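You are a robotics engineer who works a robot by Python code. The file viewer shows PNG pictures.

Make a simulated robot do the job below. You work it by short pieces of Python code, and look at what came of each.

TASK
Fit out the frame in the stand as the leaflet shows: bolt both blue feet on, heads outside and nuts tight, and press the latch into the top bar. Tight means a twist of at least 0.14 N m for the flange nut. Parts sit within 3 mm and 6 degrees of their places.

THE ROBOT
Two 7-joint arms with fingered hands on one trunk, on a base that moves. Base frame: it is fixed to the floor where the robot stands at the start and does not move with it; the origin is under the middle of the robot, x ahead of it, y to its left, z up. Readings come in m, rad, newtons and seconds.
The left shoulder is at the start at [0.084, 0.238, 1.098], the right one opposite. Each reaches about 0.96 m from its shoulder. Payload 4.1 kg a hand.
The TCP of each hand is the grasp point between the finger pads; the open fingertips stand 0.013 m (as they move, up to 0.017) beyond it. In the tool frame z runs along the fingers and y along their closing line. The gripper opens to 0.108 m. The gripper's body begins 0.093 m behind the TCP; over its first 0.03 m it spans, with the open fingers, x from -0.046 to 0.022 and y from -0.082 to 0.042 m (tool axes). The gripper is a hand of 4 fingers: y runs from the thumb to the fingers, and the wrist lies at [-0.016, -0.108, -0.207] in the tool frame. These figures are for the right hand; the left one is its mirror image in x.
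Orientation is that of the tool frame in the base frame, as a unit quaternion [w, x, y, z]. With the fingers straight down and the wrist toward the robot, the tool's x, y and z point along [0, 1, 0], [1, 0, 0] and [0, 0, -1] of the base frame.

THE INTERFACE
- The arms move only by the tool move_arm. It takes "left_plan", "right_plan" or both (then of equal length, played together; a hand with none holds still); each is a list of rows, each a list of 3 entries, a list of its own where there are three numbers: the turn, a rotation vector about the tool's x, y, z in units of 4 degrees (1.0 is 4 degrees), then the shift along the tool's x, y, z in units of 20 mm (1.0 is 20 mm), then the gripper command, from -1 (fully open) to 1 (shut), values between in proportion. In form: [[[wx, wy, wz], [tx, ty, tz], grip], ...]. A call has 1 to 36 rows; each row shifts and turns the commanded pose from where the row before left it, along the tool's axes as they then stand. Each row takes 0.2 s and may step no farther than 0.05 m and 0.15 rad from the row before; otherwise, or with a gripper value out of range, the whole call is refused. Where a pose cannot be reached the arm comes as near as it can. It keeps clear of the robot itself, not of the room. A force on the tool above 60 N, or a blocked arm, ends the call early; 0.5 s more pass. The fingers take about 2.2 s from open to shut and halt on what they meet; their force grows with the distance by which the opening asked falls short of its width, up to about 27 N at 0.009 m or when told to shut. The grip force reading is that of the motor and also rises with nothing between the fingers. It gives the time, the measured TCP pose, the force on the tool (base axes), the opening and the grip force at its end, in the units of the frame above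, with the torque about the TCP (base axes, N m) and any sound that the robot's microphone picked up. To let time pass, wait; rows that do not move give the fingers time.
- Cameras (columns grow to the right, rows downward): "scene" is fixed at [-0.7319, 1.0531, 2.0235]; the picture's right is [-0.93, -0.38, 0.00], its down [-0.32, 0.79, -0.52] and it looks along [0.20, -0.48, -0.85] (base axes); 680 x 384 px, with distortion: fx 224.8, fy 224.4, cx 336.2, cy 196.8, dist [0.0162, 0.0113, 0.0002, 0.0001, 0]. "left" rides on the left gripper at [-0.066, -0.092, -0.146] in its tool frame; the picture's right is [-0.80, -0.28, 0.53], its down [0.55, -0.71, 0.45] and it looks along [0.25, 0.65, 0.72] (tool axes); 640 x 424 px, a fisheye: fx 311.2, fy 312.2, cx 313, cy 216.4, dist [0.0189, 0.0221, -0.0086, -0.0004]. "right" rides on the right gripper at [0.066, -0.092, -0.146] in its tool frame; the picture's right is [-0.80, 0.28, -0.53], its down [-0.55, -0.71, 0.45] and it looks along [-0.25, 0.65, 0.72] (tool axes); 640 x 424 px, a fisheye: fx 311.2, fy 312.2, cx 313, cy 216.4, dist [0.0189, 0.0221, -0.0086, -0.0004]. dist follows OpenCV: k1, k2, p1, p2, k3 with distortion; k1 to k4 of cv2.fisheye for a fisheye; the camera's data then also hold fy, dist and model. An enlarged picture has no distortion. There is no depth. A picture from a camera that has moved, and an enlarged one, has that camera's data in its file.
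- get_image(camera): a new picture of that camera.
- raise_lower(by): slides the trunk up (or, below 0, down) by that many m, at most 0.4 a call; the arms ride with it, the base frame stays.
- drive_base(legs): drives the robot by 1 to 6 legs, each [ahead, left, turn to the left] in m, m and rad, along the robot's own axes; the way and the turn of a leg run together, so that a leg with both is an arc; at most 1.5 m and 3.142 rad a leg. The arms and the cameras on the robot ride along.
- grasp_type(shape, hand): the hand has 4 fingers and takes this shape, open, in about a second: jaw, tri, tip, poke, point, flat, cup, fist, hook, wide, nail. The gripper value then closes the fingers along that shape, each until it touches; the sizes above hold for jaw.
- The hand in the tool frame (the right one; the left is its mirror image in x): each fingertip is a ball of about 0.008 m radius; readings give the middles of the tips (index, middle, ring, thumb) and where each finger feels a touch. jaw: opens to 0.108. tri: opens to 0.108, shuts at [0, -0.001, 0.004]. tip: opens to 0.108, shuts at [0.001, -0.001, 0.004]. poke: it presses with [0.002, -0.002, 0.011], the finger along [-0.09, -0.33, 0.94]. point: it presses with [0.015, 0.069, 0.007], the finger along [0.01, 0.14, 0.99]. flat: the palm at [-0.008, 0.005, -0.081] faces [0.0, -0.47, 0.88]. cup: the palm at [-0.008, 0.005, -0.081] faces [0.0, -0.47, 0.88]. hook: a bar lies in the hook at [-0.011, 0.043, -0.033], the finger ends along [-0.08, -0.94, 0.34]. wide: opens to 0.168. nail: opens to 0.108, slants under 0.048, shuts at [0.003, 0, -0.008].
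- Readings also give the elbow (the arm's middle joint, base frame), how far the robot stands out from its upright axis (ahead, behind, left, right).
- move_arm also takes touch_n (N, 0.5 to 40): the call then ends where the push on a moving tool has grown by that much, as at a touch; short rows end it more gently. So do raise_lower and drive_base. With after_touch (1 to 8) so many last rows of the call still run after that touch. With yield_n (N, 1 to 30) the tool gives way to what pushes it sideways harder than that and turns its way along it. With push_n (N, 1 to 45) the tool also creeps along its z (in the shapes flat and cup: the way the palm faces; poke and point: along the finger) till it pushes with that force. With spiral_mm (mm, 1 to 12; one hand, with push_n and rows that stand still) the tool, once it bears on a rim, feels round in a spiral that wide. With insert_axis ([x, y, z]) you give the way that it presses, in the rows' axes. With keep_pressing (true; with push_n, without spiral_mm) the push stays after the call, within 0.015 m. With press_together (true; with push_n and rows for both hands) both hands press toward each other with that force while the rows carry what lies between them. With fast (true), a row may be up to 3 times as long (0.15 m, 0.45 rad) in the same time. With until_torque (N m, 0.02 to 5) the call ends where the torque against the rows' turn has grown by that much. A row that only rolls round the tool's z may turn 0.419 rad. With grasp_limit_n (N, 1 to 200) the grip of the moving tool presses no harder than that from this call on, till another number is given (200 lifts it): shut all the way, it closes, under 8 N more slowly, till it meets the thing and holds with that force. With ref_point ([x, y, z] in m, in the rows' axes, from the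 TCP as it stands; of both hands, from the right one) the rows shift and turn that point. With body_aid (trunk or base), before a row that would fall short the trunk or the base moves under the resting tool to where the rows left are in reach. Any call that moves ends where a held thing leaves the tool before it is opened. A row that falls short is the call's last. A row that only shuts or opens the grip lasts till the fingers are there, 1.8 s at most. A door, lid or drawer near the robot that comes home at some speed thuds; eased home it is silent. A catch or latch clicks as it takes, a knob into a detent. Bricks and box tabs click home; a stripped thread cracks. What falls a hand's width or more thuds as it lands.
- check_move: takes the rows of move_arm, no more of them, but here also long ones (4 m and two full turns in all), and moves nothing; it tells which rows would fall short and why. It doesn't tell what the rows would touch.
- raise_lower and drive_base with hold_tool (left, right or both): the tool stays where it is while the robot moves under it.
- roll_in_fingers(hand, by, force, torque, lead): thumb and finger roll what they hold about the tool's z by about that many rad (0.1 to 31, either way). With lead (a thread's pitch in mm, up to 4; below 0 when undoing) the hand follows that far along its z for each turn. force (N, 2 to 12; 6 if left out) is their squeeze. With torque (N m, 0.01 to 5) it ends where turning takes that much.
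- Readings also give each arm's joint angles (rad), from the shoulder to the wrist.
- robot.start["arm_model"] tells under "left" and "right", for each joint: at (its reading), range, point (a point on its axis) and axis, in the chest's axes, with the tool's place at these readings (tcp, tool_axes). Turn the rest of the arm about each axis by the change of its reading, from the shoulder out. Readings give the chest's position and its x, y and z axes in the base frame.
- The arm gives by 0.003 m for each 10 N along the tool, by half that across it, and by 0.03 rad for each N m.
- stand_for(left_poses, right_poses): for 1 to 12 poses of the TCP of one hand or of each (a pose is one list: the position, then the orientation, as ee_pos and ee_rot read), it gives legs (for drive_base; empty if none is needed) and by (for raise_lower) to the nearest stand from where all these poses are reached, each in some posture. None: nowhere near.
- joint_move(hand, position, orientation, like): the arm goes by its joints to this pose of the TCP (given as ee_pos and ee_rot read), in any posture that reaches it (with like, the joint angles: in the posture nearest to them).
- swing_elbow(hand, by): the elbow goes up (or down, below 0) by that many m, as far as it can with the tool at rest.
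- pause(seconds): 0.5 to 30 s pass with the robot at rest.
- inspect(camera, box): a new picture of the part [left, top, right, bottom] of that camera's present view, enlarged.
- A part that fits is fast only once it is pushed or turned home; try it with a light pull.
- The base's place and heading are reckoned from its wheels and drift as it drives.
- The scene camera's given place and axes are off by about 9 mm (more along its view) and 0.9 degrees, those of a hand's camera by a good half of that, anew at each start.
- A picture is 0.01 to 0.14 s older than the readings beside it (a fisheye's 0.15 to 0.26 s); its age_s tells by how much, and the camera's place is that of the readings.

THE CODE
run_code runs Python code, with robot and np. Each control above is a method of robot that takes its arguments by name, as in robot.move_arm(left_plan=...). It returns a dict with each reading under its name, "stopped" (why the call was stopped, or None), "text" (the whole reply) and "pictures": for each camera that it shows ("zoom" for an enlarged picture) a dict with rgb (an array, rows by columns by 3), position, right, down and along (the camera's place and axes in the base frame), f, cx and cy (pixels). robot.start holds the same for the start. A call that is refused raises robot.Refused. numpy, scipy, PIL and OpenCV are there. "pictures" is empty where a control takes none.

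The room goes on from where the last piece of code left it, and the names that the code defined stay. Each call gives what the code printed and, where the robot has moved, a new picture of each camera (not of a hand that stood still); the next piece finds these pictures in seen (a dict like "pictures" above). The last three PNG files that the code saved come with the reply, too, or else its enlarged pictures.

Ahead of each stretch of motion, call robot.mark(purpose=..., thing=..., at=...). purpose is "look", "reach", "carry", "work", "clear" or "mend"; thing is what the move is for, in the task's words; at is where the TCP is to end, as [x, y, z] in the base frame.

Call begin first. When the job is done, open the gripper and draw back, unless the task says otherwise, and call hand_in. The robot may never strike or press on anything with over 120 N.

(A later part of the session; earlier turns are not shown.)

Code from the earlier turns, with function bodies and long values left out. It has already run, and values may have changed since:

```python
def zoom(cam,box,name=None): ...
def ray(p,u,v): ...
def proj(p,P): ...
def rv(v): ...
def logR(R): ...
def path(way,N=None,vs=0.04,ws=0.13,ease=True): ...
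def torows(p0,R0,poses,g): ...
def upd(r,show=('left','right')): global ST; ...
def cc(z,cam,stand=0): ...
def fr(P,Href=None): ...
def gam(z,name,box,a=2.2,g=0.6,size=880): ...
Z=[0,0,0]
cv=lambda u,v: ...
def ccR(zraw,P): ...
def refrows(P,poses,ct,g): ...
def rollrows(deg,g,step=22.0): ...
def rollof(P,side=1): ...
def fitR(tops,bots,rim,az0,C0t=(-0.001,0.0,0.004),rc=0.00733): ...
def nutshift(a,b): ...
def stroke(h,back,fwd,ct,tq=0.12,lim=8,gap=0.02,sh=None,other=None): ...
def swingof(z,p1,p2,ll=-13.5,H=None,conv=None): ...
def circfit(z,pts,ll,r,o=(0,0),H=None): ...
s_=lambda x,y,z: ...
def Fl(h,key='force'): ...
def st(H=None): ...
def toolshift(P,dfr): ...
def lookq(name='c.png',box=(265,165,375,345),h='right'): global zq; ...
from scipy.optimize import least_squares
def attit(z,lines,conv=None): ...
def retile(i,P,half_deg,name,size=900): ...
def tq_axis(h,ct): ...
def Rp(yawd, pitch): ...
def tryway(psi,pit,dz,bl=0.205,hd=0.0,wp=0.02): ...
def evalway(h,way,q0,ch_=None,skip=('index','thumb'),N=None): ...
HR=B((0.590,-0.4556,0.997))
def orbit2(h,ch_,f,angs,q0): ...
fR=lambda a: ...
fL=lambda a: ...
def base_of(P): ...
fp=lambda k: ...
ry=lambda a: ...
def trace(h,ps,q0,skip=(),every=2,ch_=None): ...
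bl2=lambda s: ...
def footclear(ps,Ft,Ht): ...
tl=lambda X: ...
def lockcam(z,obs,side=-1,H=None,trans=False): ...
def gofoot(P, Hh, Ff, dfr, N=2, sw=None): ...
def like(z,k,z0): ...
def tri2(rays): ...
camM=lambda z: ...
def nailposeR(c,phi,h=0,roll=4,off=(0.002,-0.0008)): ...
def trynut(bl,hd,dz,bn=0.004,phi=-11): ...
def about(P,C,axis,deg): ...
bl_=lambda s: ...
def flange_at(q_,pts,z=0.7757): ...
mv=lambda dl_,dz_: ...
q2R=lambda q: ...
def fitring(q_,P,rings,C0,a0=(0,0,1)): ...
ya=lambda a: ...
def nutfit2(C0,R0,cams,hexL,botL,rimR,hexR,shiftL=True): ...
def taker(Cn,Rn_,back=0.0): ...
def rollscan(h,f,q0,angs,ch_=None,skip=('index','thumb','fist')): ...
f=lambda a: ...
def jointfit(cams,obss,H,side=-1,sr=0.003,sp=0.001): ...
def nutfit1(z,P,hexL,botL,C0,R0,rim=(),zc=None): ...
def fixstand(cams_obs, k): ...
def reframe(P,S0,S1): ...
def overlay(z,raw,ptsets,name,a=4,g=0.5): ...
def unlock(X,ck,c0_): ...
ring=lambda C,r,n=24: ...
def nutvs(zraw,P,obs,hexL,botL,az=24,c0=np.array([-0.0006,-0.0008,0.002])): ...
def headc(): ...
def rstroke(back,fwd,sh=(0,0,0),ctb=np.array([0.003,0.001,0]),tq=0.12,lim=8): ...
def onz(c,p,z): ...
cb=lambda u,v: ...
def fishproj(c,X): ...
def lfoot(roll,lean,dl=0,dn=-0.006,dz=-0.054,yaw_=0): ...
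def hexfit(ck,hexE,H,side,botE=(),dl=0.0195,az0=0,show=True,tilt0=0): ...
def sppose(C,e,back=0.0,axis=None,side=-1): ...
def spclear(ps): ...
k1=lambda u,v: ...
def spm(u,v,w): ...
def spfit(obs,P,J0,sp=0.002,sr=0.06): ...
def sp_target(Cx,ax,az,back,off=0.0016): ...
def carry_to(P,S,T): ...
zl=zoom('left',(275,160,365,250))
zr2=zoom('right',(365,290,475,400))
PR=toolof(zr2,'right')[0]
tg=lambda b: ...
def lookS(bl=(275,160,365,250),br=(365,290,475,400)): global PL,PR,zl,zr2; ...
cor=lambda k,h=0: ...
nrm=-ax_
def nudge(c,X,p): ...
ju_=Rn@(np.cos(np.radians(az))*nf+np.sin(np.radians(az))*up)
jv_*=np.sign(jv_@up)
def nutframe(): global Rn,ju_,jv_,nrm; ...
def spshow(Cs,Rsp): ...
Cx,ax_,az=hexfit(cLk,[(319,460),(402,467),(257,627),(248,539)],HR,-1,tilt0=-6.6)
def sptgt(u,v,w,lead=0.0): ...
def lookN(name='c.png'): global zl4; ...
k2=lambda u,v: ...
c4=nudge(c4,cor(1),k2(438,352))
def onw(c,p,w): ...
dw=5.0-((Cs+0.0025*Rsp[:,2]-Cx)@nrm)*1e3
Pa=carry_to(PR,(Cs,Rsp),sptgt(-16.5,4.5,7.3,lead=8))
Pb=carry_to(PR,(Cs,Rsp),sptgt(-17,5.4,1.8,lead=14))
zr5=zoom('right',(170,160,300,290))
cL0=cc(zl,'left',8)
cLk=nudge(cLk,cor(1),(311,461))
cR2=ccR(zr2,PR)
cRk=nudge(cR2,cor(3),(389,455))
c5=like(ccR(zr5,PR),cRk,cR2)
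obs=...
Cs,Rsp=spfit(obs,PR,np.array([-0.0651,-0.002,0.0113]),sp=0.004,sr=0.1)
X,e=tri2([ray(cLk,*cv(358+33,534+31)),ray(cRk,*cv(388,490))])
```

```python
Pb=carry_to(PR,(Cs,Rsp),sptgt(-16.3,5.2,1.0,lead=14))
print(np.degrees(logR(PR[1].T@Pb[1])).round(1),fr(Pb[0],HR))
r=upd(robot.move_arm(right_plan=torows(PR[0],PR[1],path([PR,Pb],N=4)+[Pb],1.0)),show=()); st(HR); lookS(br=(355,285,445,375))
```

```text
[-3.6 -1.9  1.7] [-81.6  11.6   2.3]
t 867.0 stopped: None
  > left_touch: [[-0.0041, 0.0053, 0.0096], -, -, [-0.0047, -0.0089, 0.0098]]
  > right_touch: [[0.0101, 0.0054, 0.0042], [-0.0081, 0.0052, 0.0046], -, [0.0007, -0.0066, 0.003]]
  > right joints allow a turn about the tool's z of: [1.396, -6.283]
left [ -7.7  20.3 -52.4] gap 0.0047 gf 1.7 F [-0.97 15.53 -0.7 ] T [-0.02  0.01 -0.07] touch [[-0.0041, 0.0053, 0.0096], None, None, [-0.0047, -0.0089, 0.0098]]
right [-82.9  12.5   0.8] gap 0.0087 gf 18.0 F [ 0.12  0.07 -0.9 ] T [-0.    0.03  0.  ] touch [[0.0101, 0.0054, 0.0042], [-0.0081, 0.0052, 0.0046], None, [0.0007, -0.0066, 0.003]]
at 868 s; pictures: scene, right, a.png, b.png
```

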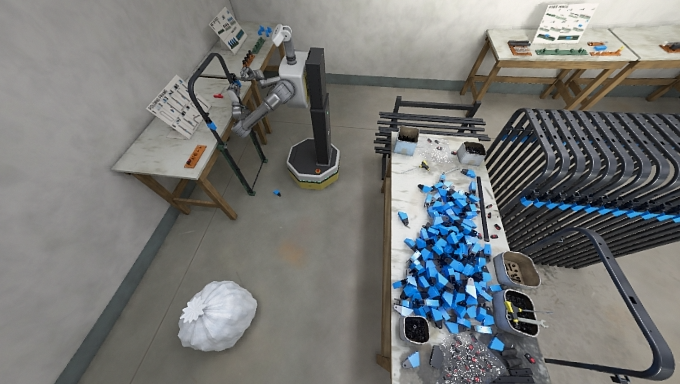

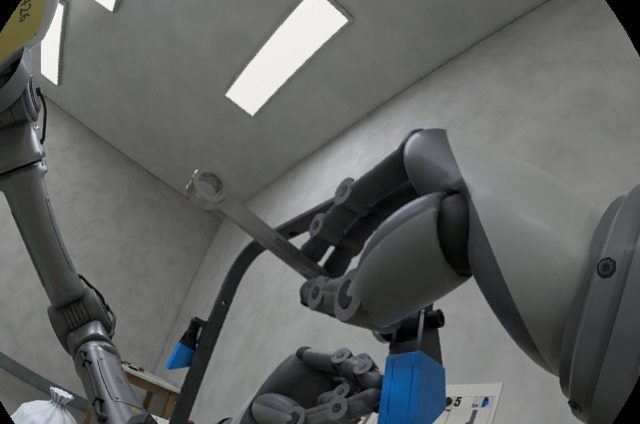

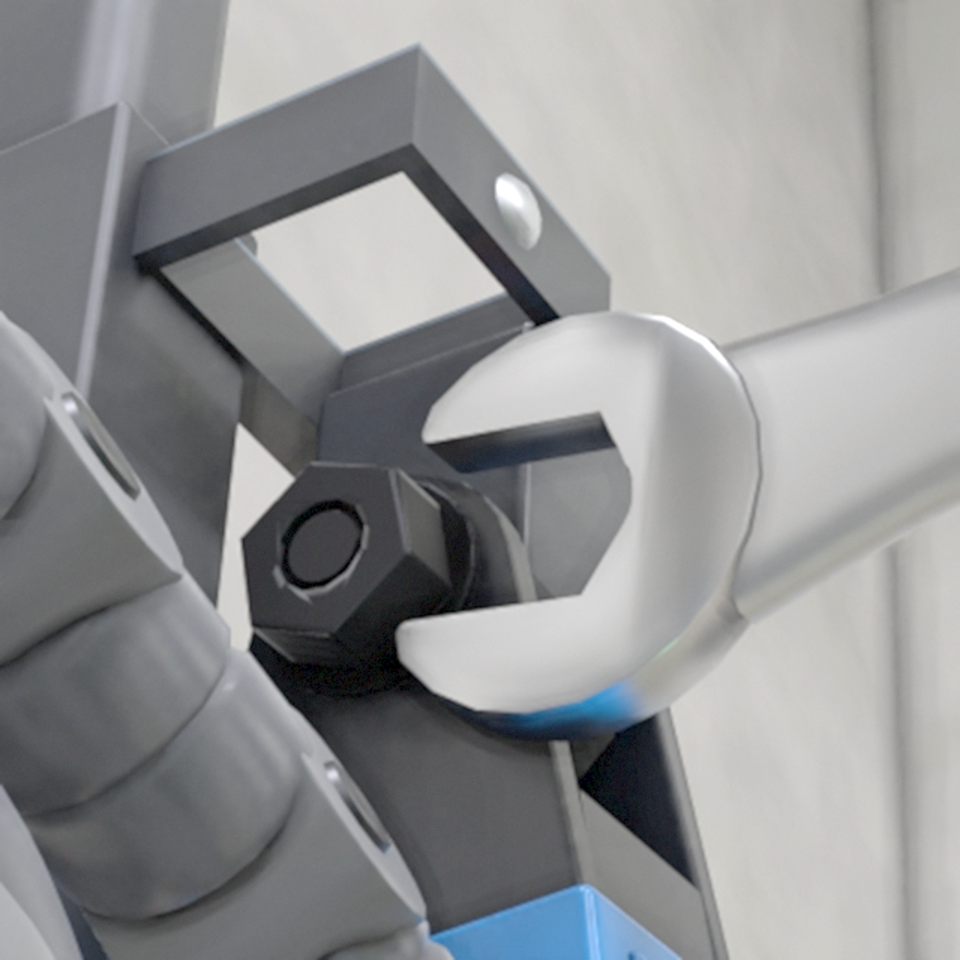

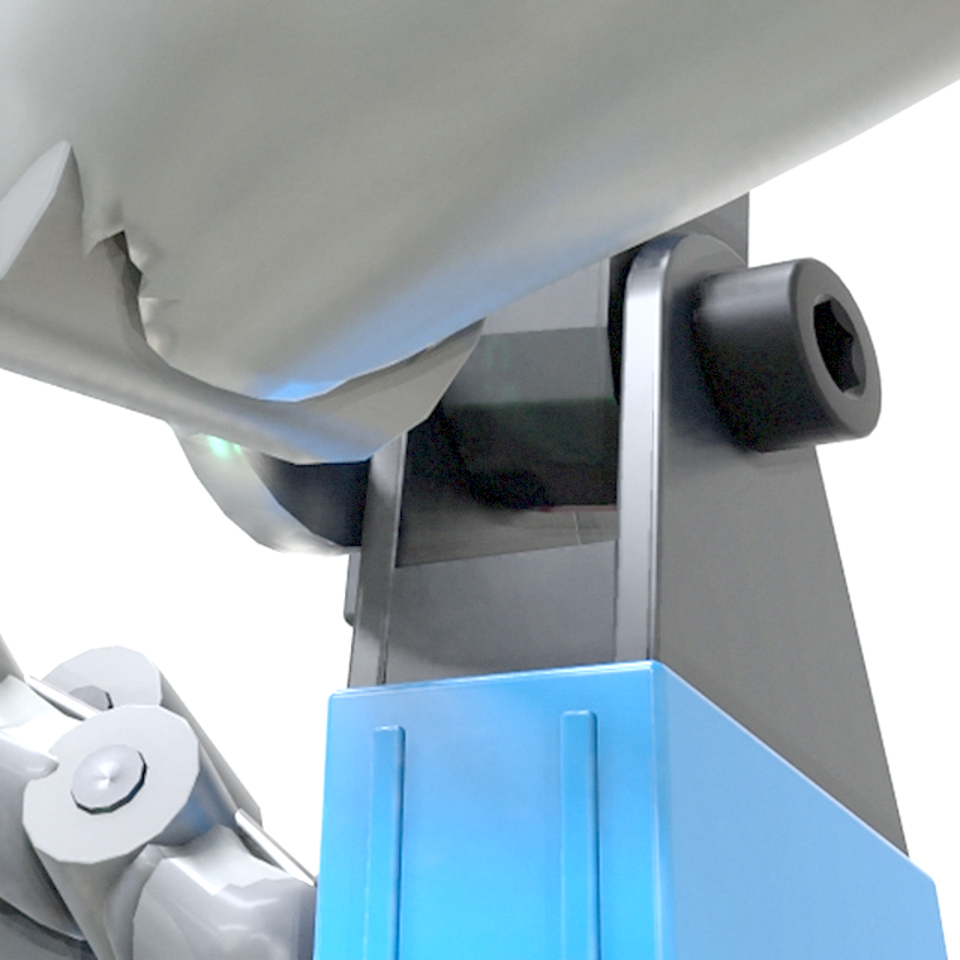

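```python
Xbi=tri2([ray(cLk,*cv(583,885)),ray(cRk,*cv(364,738))]); print(fr(Xbi[0],HR),Xbi[1]); Xbi=Xbi[0]
cL0=cc(zl,'left',8); cLk=lockcam(cL0,{'b':(419,43),'bb':(412,143),'db':(133,253),'stfi':(120,101)}); cLk=nudge(cLk,cor(1),(311,461))
cR2=ccR(zr2,PR); cRk=nudge(cR2,Xbi,(331,692))
obs=[(cLk,(424,443),spm(10.6,6.75,2.5)),(cLk,(599,412),spm(-3.9,6.7,2.5)),(cLk,(581,595),spm(-3.9,-6.7,2.5)),(cLk,(403,622),spm(10.6,-6.75,2.5)),(cLk,(462,474),spm(10.6,6.75,-2.5))]
Cs,Rsp=spfit(obs,PR,np.array([-0.0635,-0.001,0.0163]),sp=0.001,sr=0.15); spshow(Cs,Rsp)
overlay(cRk,zr2,[([Cs+Rsp@spm(14.3*np.cos(a)-1.5,14.3*np.sin(a),w) for a in np.radians(np.arange(-170,-40,10)) for w in (-2.5,2.5)],(255,0,0))],'b.png',a=2.2,g=0.55)
```

```text
[-15.3   9.7 -28.7] [np.float64(0.18), np.float64(0.18)]
res [0.09 0.3  0.38 0.37] rot [-0.   -0.11 -0.07] shift [-1.   0.5  1. ]
res [0.1  0.35 0.01 0.4  0.18] seat in tool [-63.8  -1.6  15.2] rot [ 5.1  4.4 -0.2] | seat [-17.6  17.3  -5.6] jaw angle 10.9 normal [ 0.067  0.986 -0.153]
   tipA near u,v,w [-6.1  8.5  0.4]
   tipB near u,v,w [-9.2 -5.  -0.1]
   seat near u,v,w [-17.6   4.    0.7]
   lead angle 12.9 pitch -3.1 roll 2.2
at 868 s; pictures: b.png
```

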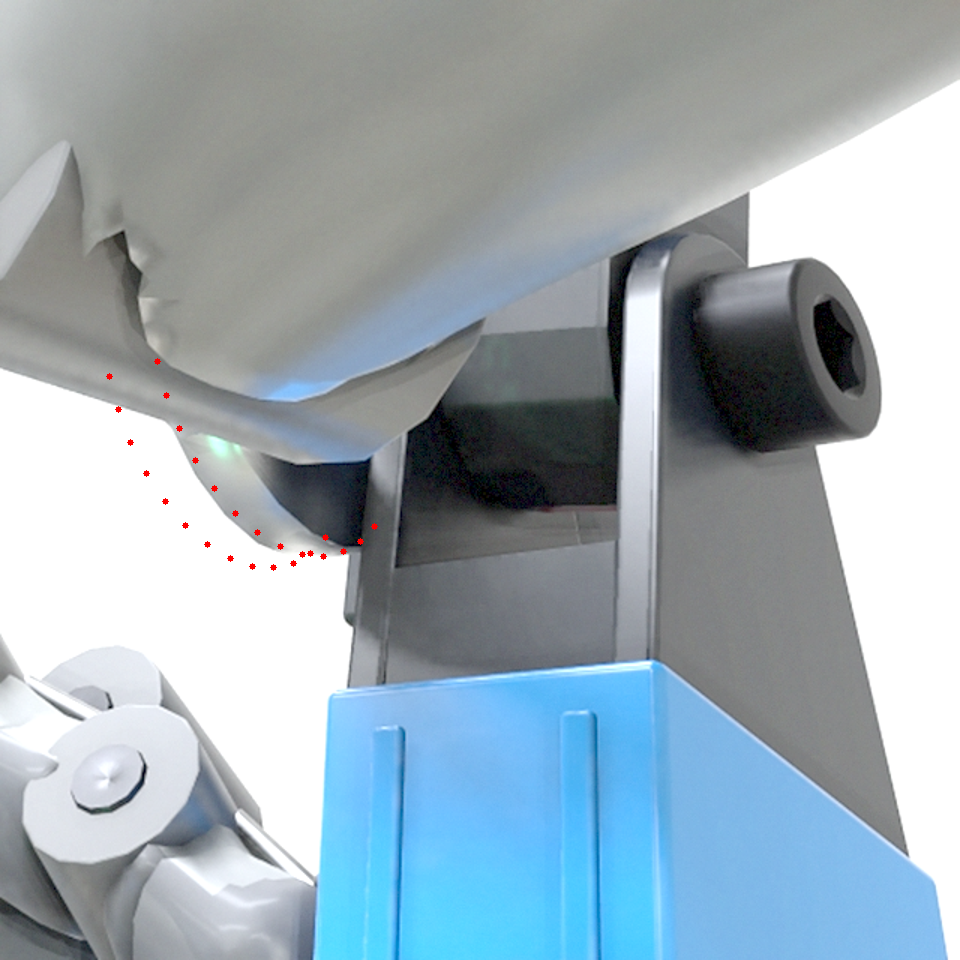

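```python
def spfit2(obs,rims,P,J0,sp=0.005,sr=0.12):
    def f(x):
        R=P[1]@rv(x[3:]); C=P[0]+P[1]@(J0+x[:3]); r=[]
        for c,p,m in obs:
            o,d=ray(c,*cv(*p)); Y=C+R@m-o; r+=list((Y-d*(Y@d))/0.0003)
        for c,p,w in rims:
            o,d=ray(c,*cv(*p)); q=C+R@spm(-1.5,0,w); X=o+d*((q-o)@R[:,2])/(d@R[:,2]); r.append((np.linalg.norm(X-q)-0.0143)/0.0004)
        gp=P[1].T@(C+R@np.array([-J0[0],0,0])-P[0])   # the handle's middle line runs between the tips
        return np.r_[r,x[:3]/sp,x[3:]/sr,(gp[1]+0.0006)/0.0012,(gp[2]-0.0035)/0.0015]
    s=least_squares(f,np.zeros(6),x_scale=1e-3,loss='soft_l1'); x=s.x; R=P[1]@rv(x[3:]); C=P[0]+P[1]@(J0+x[:3])
    print('res',np.abs(s.fun).round(1),'seat in tool',((J0+x[:3])*1000).round(1),'rot',np.degrees(x[3:]).round(1)); return C,R
rims=[(cRk,p,2.5) for p in [(172,425),(215,502),(262,545)]]+[(cRk,p,-2.5) for p in [(240,460),(290,515),(335,543)]]
zr5=zoom('right',(170,160,300,290)); gam(zr5,'c.png',[0,0,640,640],a=1.5,g=0.7,size=960)
Cs,Rsp=spfit2(obs,rims,PR,np.array([-0.0645,-0.001,0.012])); spshow(Cs,Rsp)
overlay(cRk,zr2,[([Cs+Rsp@spm(14.3*np.cos(a)-1.5,14.3*np.sin(a),w) for a in np.radians(np.arange(-170,-40,10)) for w in (-2.5,2.5)],(255,0,0))],'b.png',a=2.2,g=0.55)
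overlay(cLk,zl,[([Cs+Rsp@spm(14.3*np.cos(a)-1.5,14.3*np.sin(a),w) for a in np.radians(np.arange(-180,180,10)) for w in (2.5,)],(255,0,0))],'a.png',a=1.3,g=0.55)
```

```text
res [0.1 0.  0.  0.9 1.1 0.2 0.1 0.1 0.2 1.1 1.2 0.  0.1 0.1 0.2 1.1 0.2 0.5 0.8 0.1 0.5 0.1 0.2 0.2 0.6 1.1 0.1 0.4 1. ] seat in tool [-65.2  -0.   13.2] rot [ 4.3  7.3 -0.4]
   tipA near u,v,w [-4.5  9.3 -1.5]
   tipB near u,v,w [-7.5 -4.1 -1.7]
   seat near u,v,w [-16.    4.8  -1.5]
   lead angle 12.6 pitch -0.6 roll 0.6
at 871 s; pictures: c.png, b.png, a.png
```

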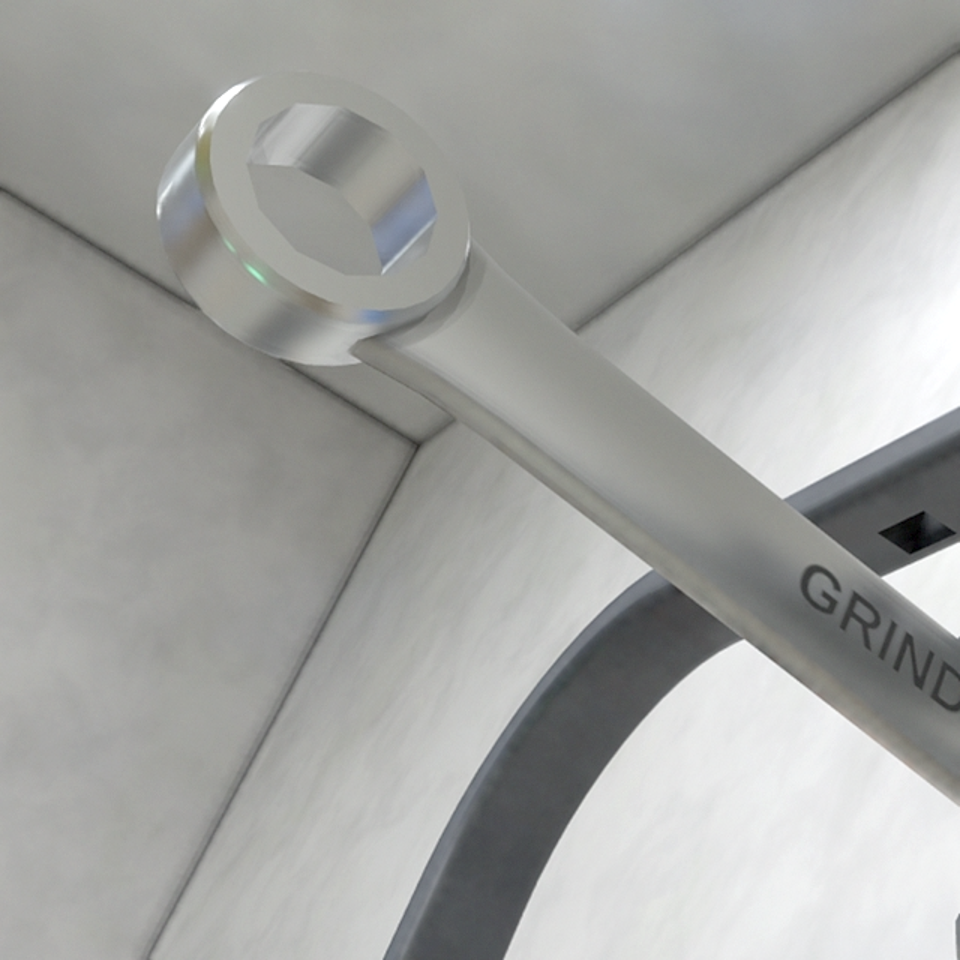

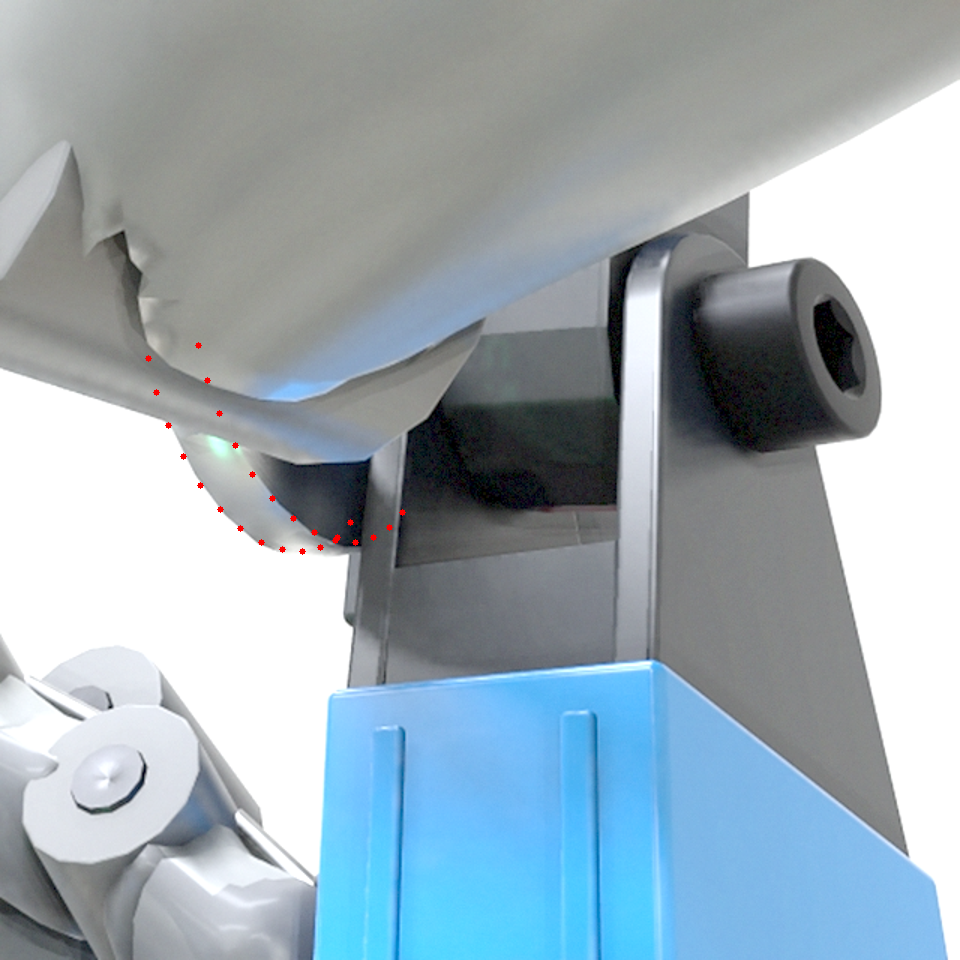

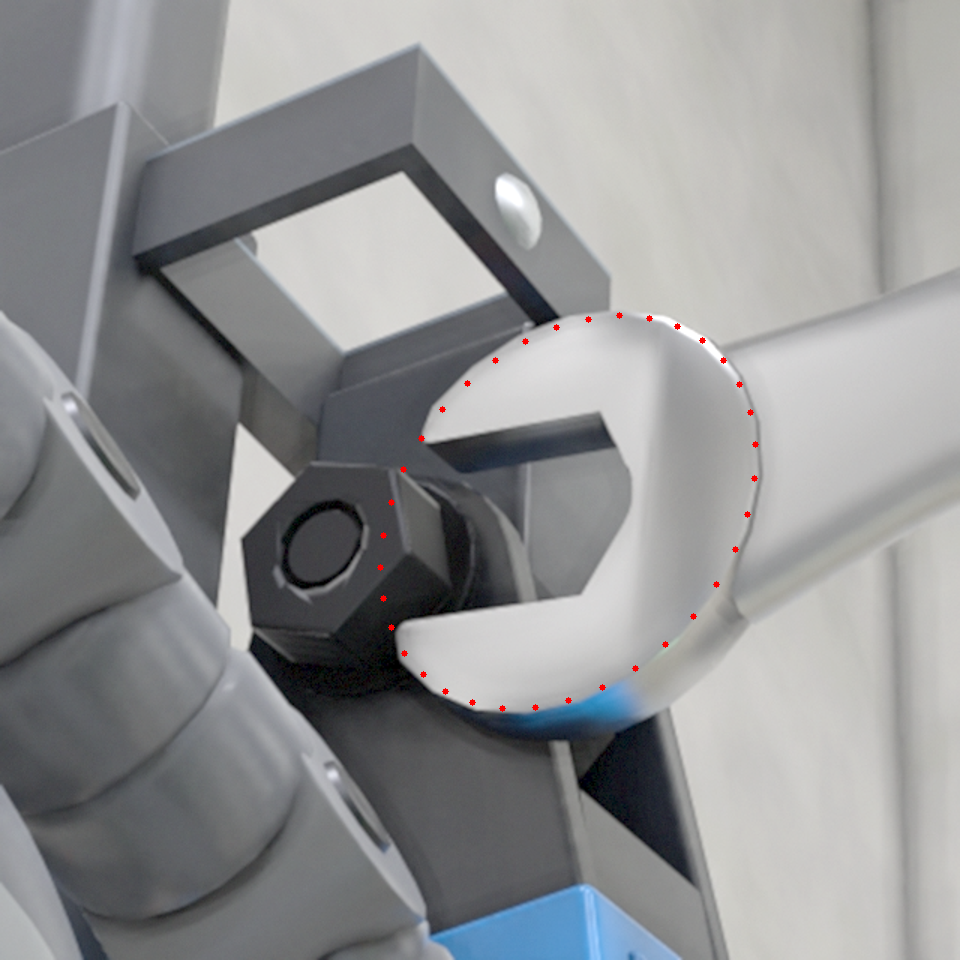

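```python
def tiptgt(u,v,w,lead):
    th=np.radians(lead); return sptgt(u-(10.6*np.cos(th)+6.75*np.sin(th)),v-(-10.6*np.sin(th)+6.75*np.cos(th)),w,lead)
Ps=[carry_to(PR,(Cs,Rsp),tiptgt(*a)) for a in ((-4.6,9.2,-0.2,13),(-4.4,9.0,1.0,13.5),(-3.2,8.0,1.2,14),(-2.0,7.0,1.2,14),(-1.2,5.8,1.2,14))]
robot.mark(purpose='work',thing='flange nut',at=base_of(Ps[-1][0]))
r=upd(robot.move_arm(right_plan=torows(PR[0],PR[1],Ps+[Ps[-1]],1.0),touch_n=4),show=()); st(HR); lookS(br=(355,285,445,375))
```

```text
t 873.1 stopped: None
  > left_touch: [[-0.0042, 0.0056, 0.0103], -, -, [-0.004, -0.0085, 0.0099]]
  > right_touch: [[0.0098, 0.0067, 0.0035], [-0.0092, 0.0055, 0.0046], -, [-0.0005, -0.0071, 0.0028]]
  > right joints allow a turn about the tool's z of: [1.396, -6.283]
left [ -7.8  20.3 -52.4] gap 0.0048 gf 1.7 F [-0.49 15.4  -0.4 ] T [-0.02  0.01 -0.08] touch [[-0.0042, 0.0056, 0.0103], None, None, [-0.004, -0.0085, 0.0099]]
right [-79.3  13.5   2.2] gap 0.0086 gf 18.3 F [-2.96 -0.94 -0.6 ] T [-0.01  0.    0.01] touch [[0.0098, 0.0067, 0.0035], [-0.0092, 0.0055, 0.0046], None, [-0.0005, -0.0071, 0.0028]]
at 874 s; pictures: scene, right, a.png, b.png
```

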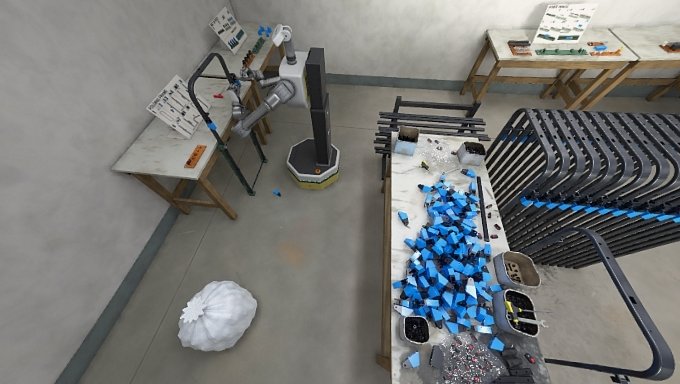

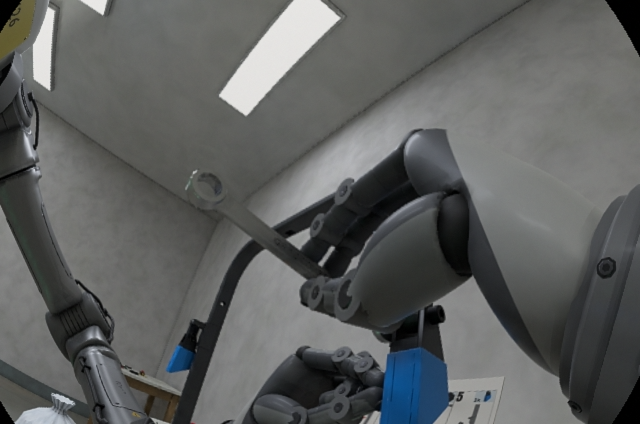

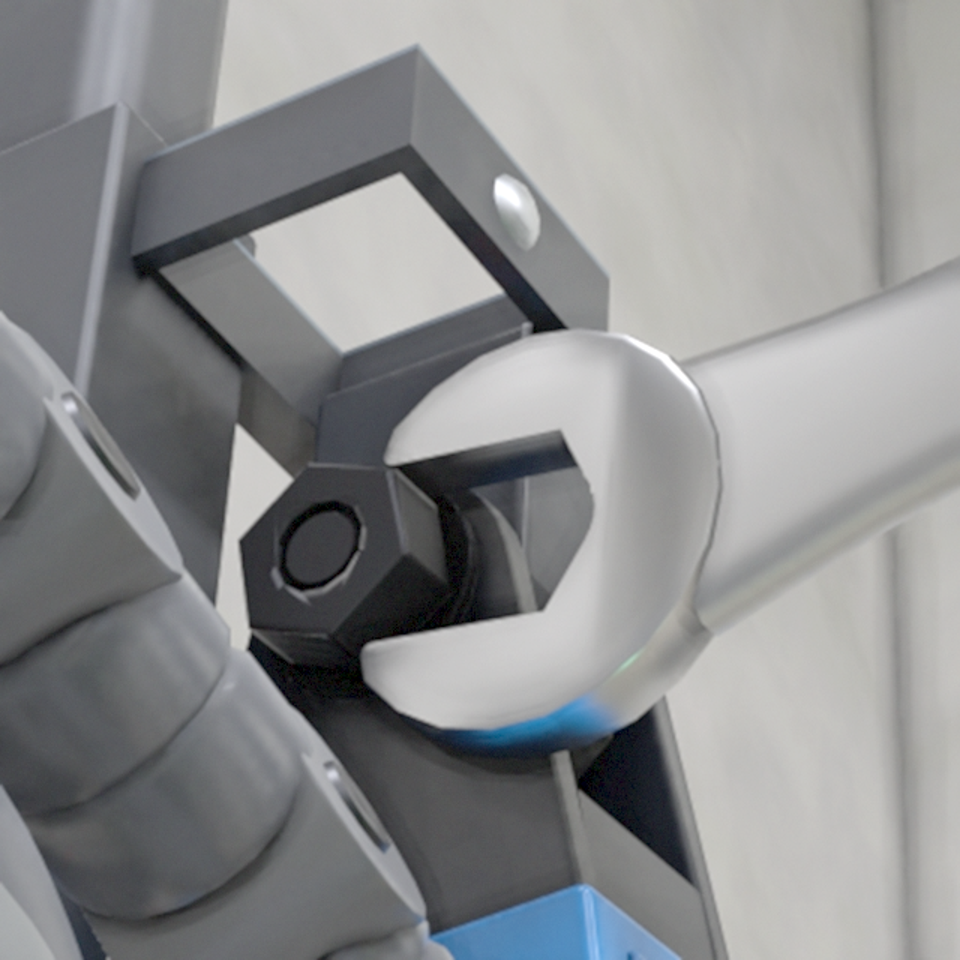

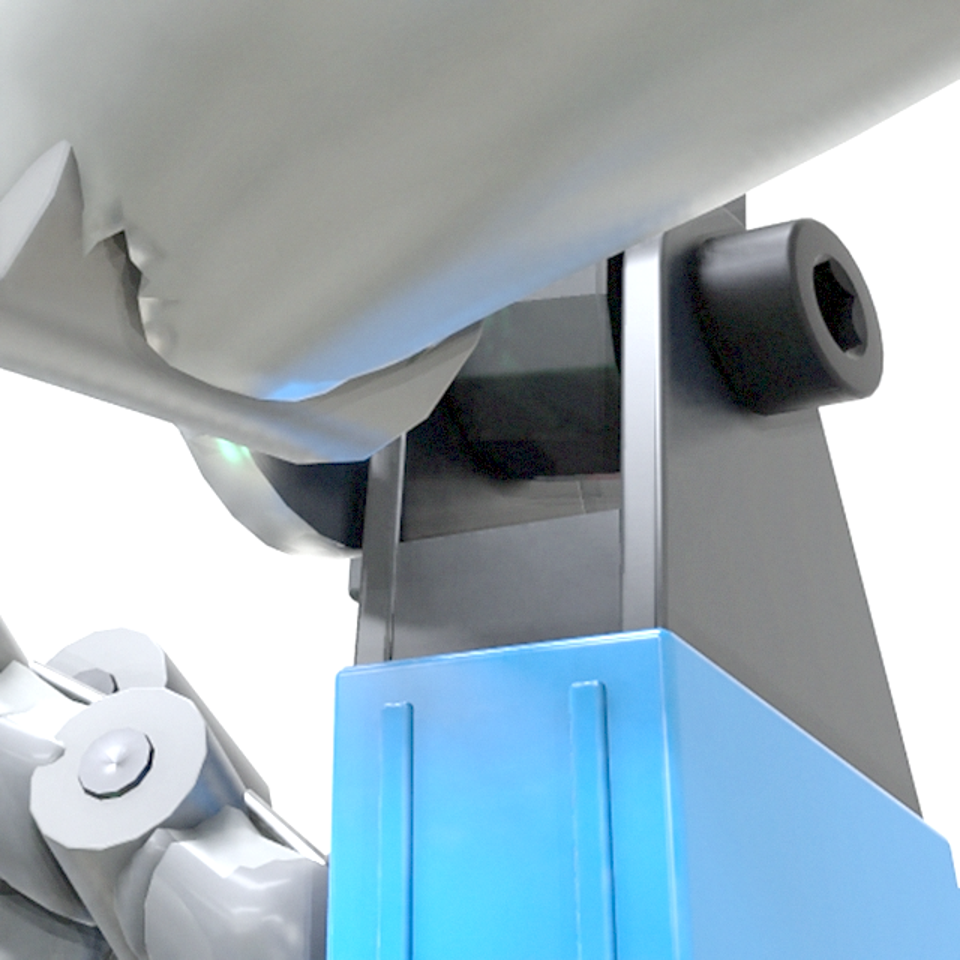

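```python
cL0=cc(zl,'left',8); cLk=lockcam(cL0,{'b':(416,44),'bb':(410,144),'db':(131,254),'stfi':(119,102)}); cLk=nudge(cLk,cor(1),(308,463))
cR2=ccR(zr2,PR); cRk=nudge(cR2,Xbi,(338,670))
obs=[(cLk,(385,465),spm(10.6,6.75,2.5)),(cLk,(562,431),spm(-3.9,6.7,2.5)),(cLk,(541,612),spm(-3.9,-6.7,2.5)),(cLk,(367,643),spm(10.6,-6.75,2.5))]
rims=[(cRk,p,2.5) for p in [(178,427),(222,503),(270,547)]]+[(cRk,p,-2.5) for p in [(250,460),(295,512),(338,543)]]
Cs,Rsp=spfit2(obs,rims,PR,np.array([-0.065,-0.000,0.013])); spshow(Cs,Rsp)
zl4=zoom('left',(295,190,345,240)); gam(zl4,'c.png',[170,180,430,440],a=5,g=0.5,size=960)
```

```text
res [0.11 0.3  0.37 0.31] rot [ 0.   -0.11 -0.06] shift [-1.1  0.5  0.8]
res [0.1 0.1 0.1 0.5 0.7 0.1 0.2 0.4 0.2 1.3 1.5 0.1 0.4 0.  0.7 0.2 0.4 0.5 0.1 0.  0.  0.6 1.  0.  0.3 0.9] seat in tool [-64.7  -0.2  12.8] rot [ 4.   7.  -0.3]
   tipA near u,v,w [-2.7  7.3 -0.8]
   tipB near u,v,w [-6.  -6.1 -0.7]
   seat near u,v,w [-14.3   3.   -0.7]
   lead angle 13.9 pitch -0.6 roll -0.3
at 877 s; pictures: c.png
```

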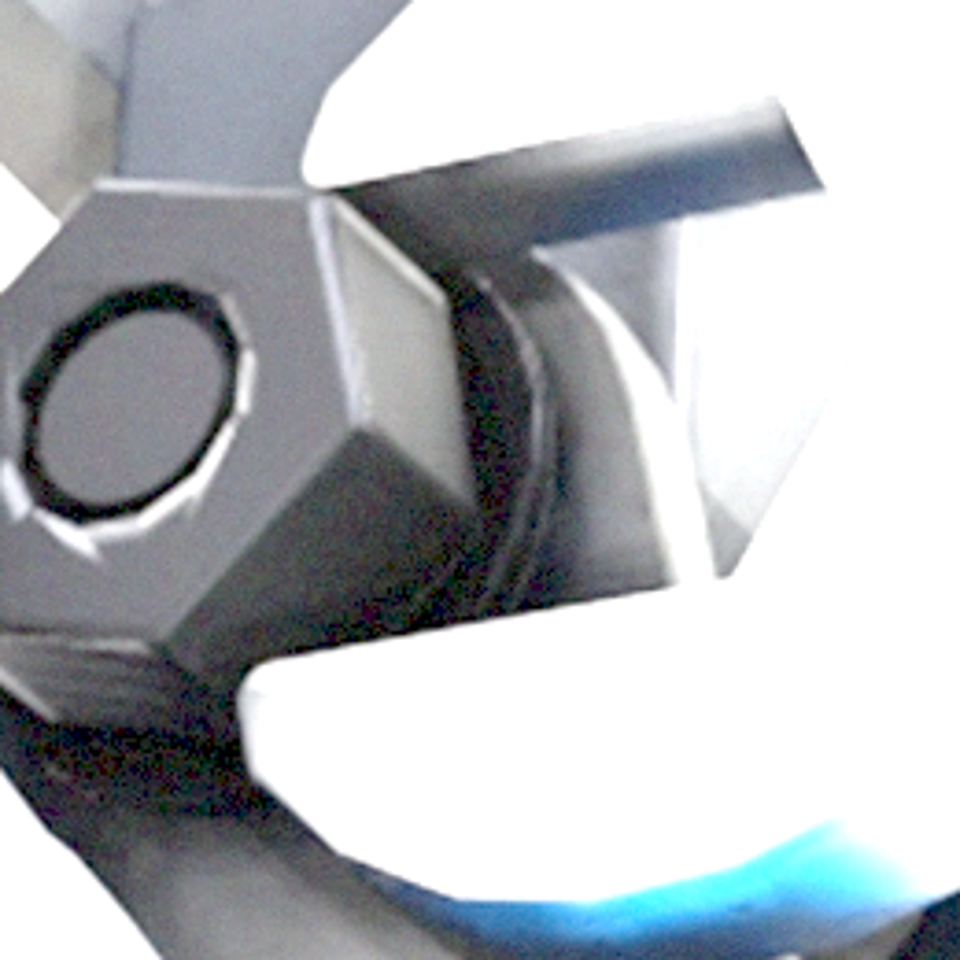

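```python
def nsh(P,u,v,w): return s_(*(P[1].T@(u*ju_+v*jv_+w*nrm)))
rows=[[Z,nsh(PR,-1.8,1.2,0),1.0],[Z,nsh(PR,0,0,1.9),1.0],[Z,Z,1.0],[Z,nsh(PR,1.3,-0.5,0),1.0],[Z,nsh(PR,1.2,-1.2,0),1.0],[Z,Z,1.0],[Z,Z,1.0]]
r=upd(robot.move_arm(right_plan=rows),show=()); st(HR); lookS(br=(355,285,445,375))
```

```text
t 882.4 stopped: None
  > left_touch: [[-0.004, 0.0055, 0.0091], -, -, [-0.0041, -0.0088, 0.0104]]
  > right_touch: [[0.0085, 0.006, 0.0034], [-0.01, 0.0061, 0.0046], -, [0.0005, -0.0074, 0.0033]]
  > right joints allow a turn about the tool's z of: [1.396, -6.283]
left [ -7.8  20.3 -52.4] gap 0.0048 gf 2.2 F [-0.93 15.31 -0.2 ] T [ 0.   -0.02 -0.11] touch [[-0.004, 0.0055, 0.0091], None, None, [-0.0041, -0.0088, 0.0104]]
right [-79.4  15.2   0.9] gap 0.0085 gf 18.5 F [-3.26  0.6   0.  ] T [ 0.01 -0.05  0.02] touch [[0.0085, 0.006, 0.0034], [-0.01, 0.0061, 0.0046], None, [0.0005, -0.0074, 0.0033]]
at 884 s; pictures: scene, a.png, b.png
```

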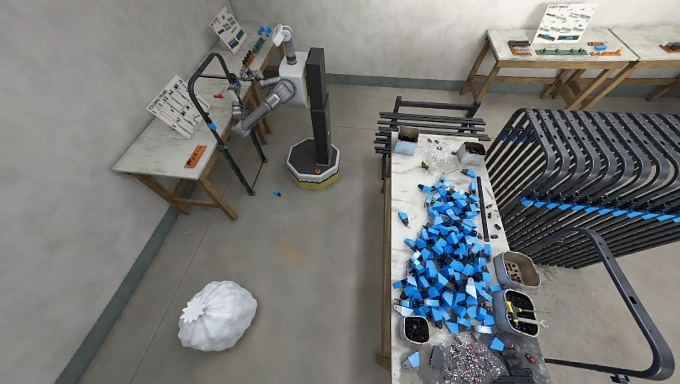

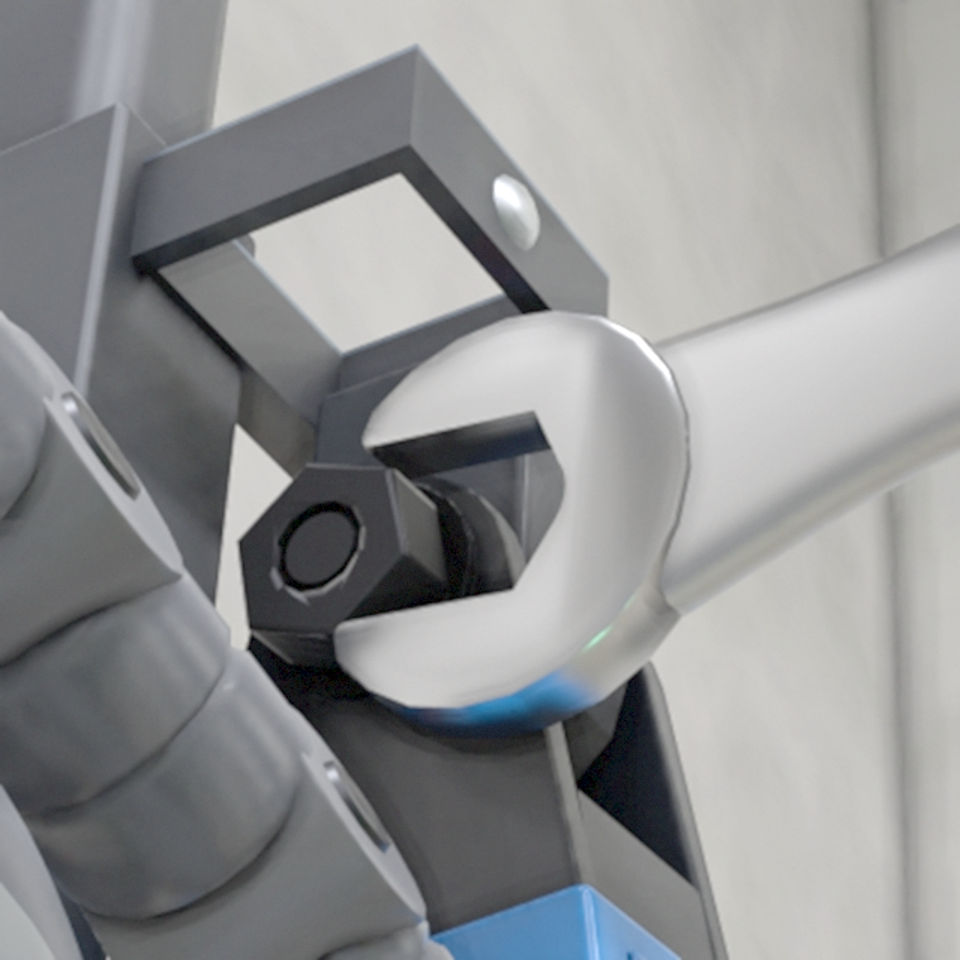

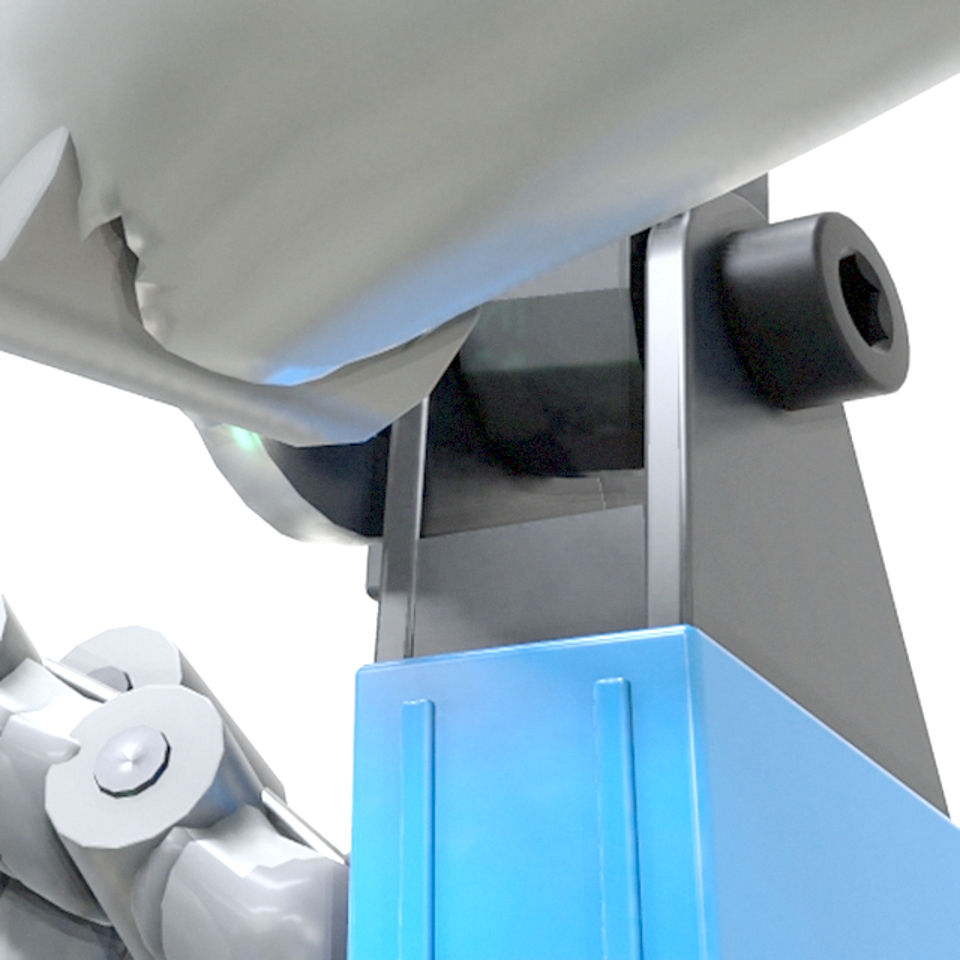

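```python
cL0=cc(zl,'left',8); cLk=lockcam(cL0,{'b':(416,44),'bb':(410,144),'db':(131,254),'stfi':(119,102)}); cLk=nudge(cLk,cor(1),(308,463))
cR2=ccR(zr2,PR); cRk=nudge(cR2,Xbi,(358,668))
obs=[(cLk,(362,447),spm(10.6,6.75,2.5)),(cLk,(534,412),spm(-3.9,6.7,2.5)),(cLk,(512,591),spm(-3.9,-6.7,2.5)),(cLk,(339,622),spm(10.6,-6.75,2.5))]
rims=[(cRk,p,2.5) for p in [(187,410),(232,487),(282,535)]]+[(cRk,p,-2.5) for p in [(260,440),(305,497),(352,532)]]
Cs,Rsp=spfit2(obs,rims,PR,np.array([-0.065,-0.000,0.013])); spshow(Cs,Rsp)
zl4=zoom('left',(295,190,345,240)); gam(zl4,'c.png',[170,180,430,440],a=5,g=0.5,size=960)
for w in (0.5,1.5,2.5): print(w,onw(cLk,(362,447),w),onw(cLk,(339,622),w))
```

```text
res [0.11 0.3  0.37 0.31] rot [-0.   -0.1  -0.05] shift [-1.   0.6  0.9]
res [0.1 0.1 0.  0.7 0.8 0.1 0.  0.4 0.4 1.1 1.  0.3 0.1 0.  0.9 0.4 0.3 0.8 0.  0.1 0.4 0.5 0.9 0.1 0.4 0.6] seat in tool [-64.9   0.7  11.1] rot [ 3.7  6.  -0.9]
   tipA near u,v,w [-1.1  8.1  0.3]
   tipB near u,v,w [-4.2 -5.3  0.4]
   seat near u,v,w [-12.6   3.7   0.6]
   lead angle 13.3 pitch -1.7 roll -0.3
0.5 [-0.95  7.73] [-4.46 -5.21]
1.5 [-1.85  7.28] [-5.34 -5.58]
2.5 [-2.74  6.83] [-6.21 -5.95]
at 887 s; pictures: c.png
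```

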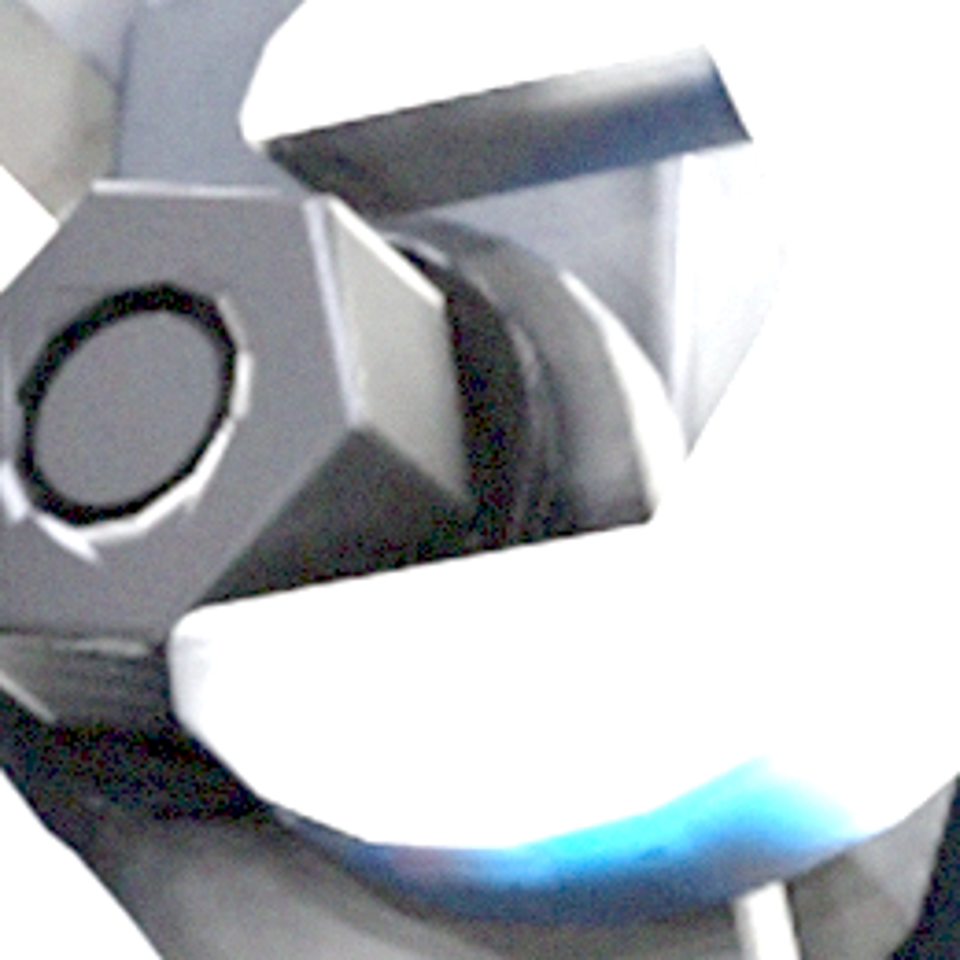

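```python
tipT=PR[1].T@(Cs+Rsp@spm(10.6,6.75,0)-PR[0]); zt_=PR[1].T@nrm
rows=[[Z,nsh(PR,-0.9,-0.8,0),1.0],[Z,nsh(PR,0,-1.0,0),1.0]]+[[(-zt_*a/4).tolist(),Z,1.0] for a in (1.5,2.5,2.5,2.5,1.5)]+[[Z,Z,1.0]]
r=upd(robot.move_arm(right_plan=rows,ref_point=list(tipT)),show=()); st(HR); lookS(br=(355,285,445,375))
```

```text
t 892.0 stopped: None
  > left_touch: [[-0.0042, 0.0049, 0.0098], -, -, [-0.004, -0.0091, 0.0102]]
  > right_touch: [[0.0096, 0.0055, 0.0042], [-0.0091, 0.0068, 0.0031], -, [0.0, -0.0064, 0.0034]]
  > right joints allow a turn about the tool's z of: [1.745, -6.283]
left [ -7.8  20.3 -52.4] gap 0.0048 gf 1.5 F [-0.38 15.78 -0.2 ] T [ 0.01 -0.02 -0.07] touch [[-0.0042, 0.0049, 0.0098], None, None, [-0.004, -0.0091, 0.0102]]
right [-77.2  14.5 -15.5] gap 0.0086 gf 18.1 F [-3.07 -0.6  -0.9 ] T [ 0.05 -0.05  0.  ] touch [[0.0096, 0.0055, 0.0042], [-0.0091, 0.0068, 0.0031], None, [0.0, -0.0064, 0.0034]]
at 893 s; pictures: scene, right, a.png, b.png
```

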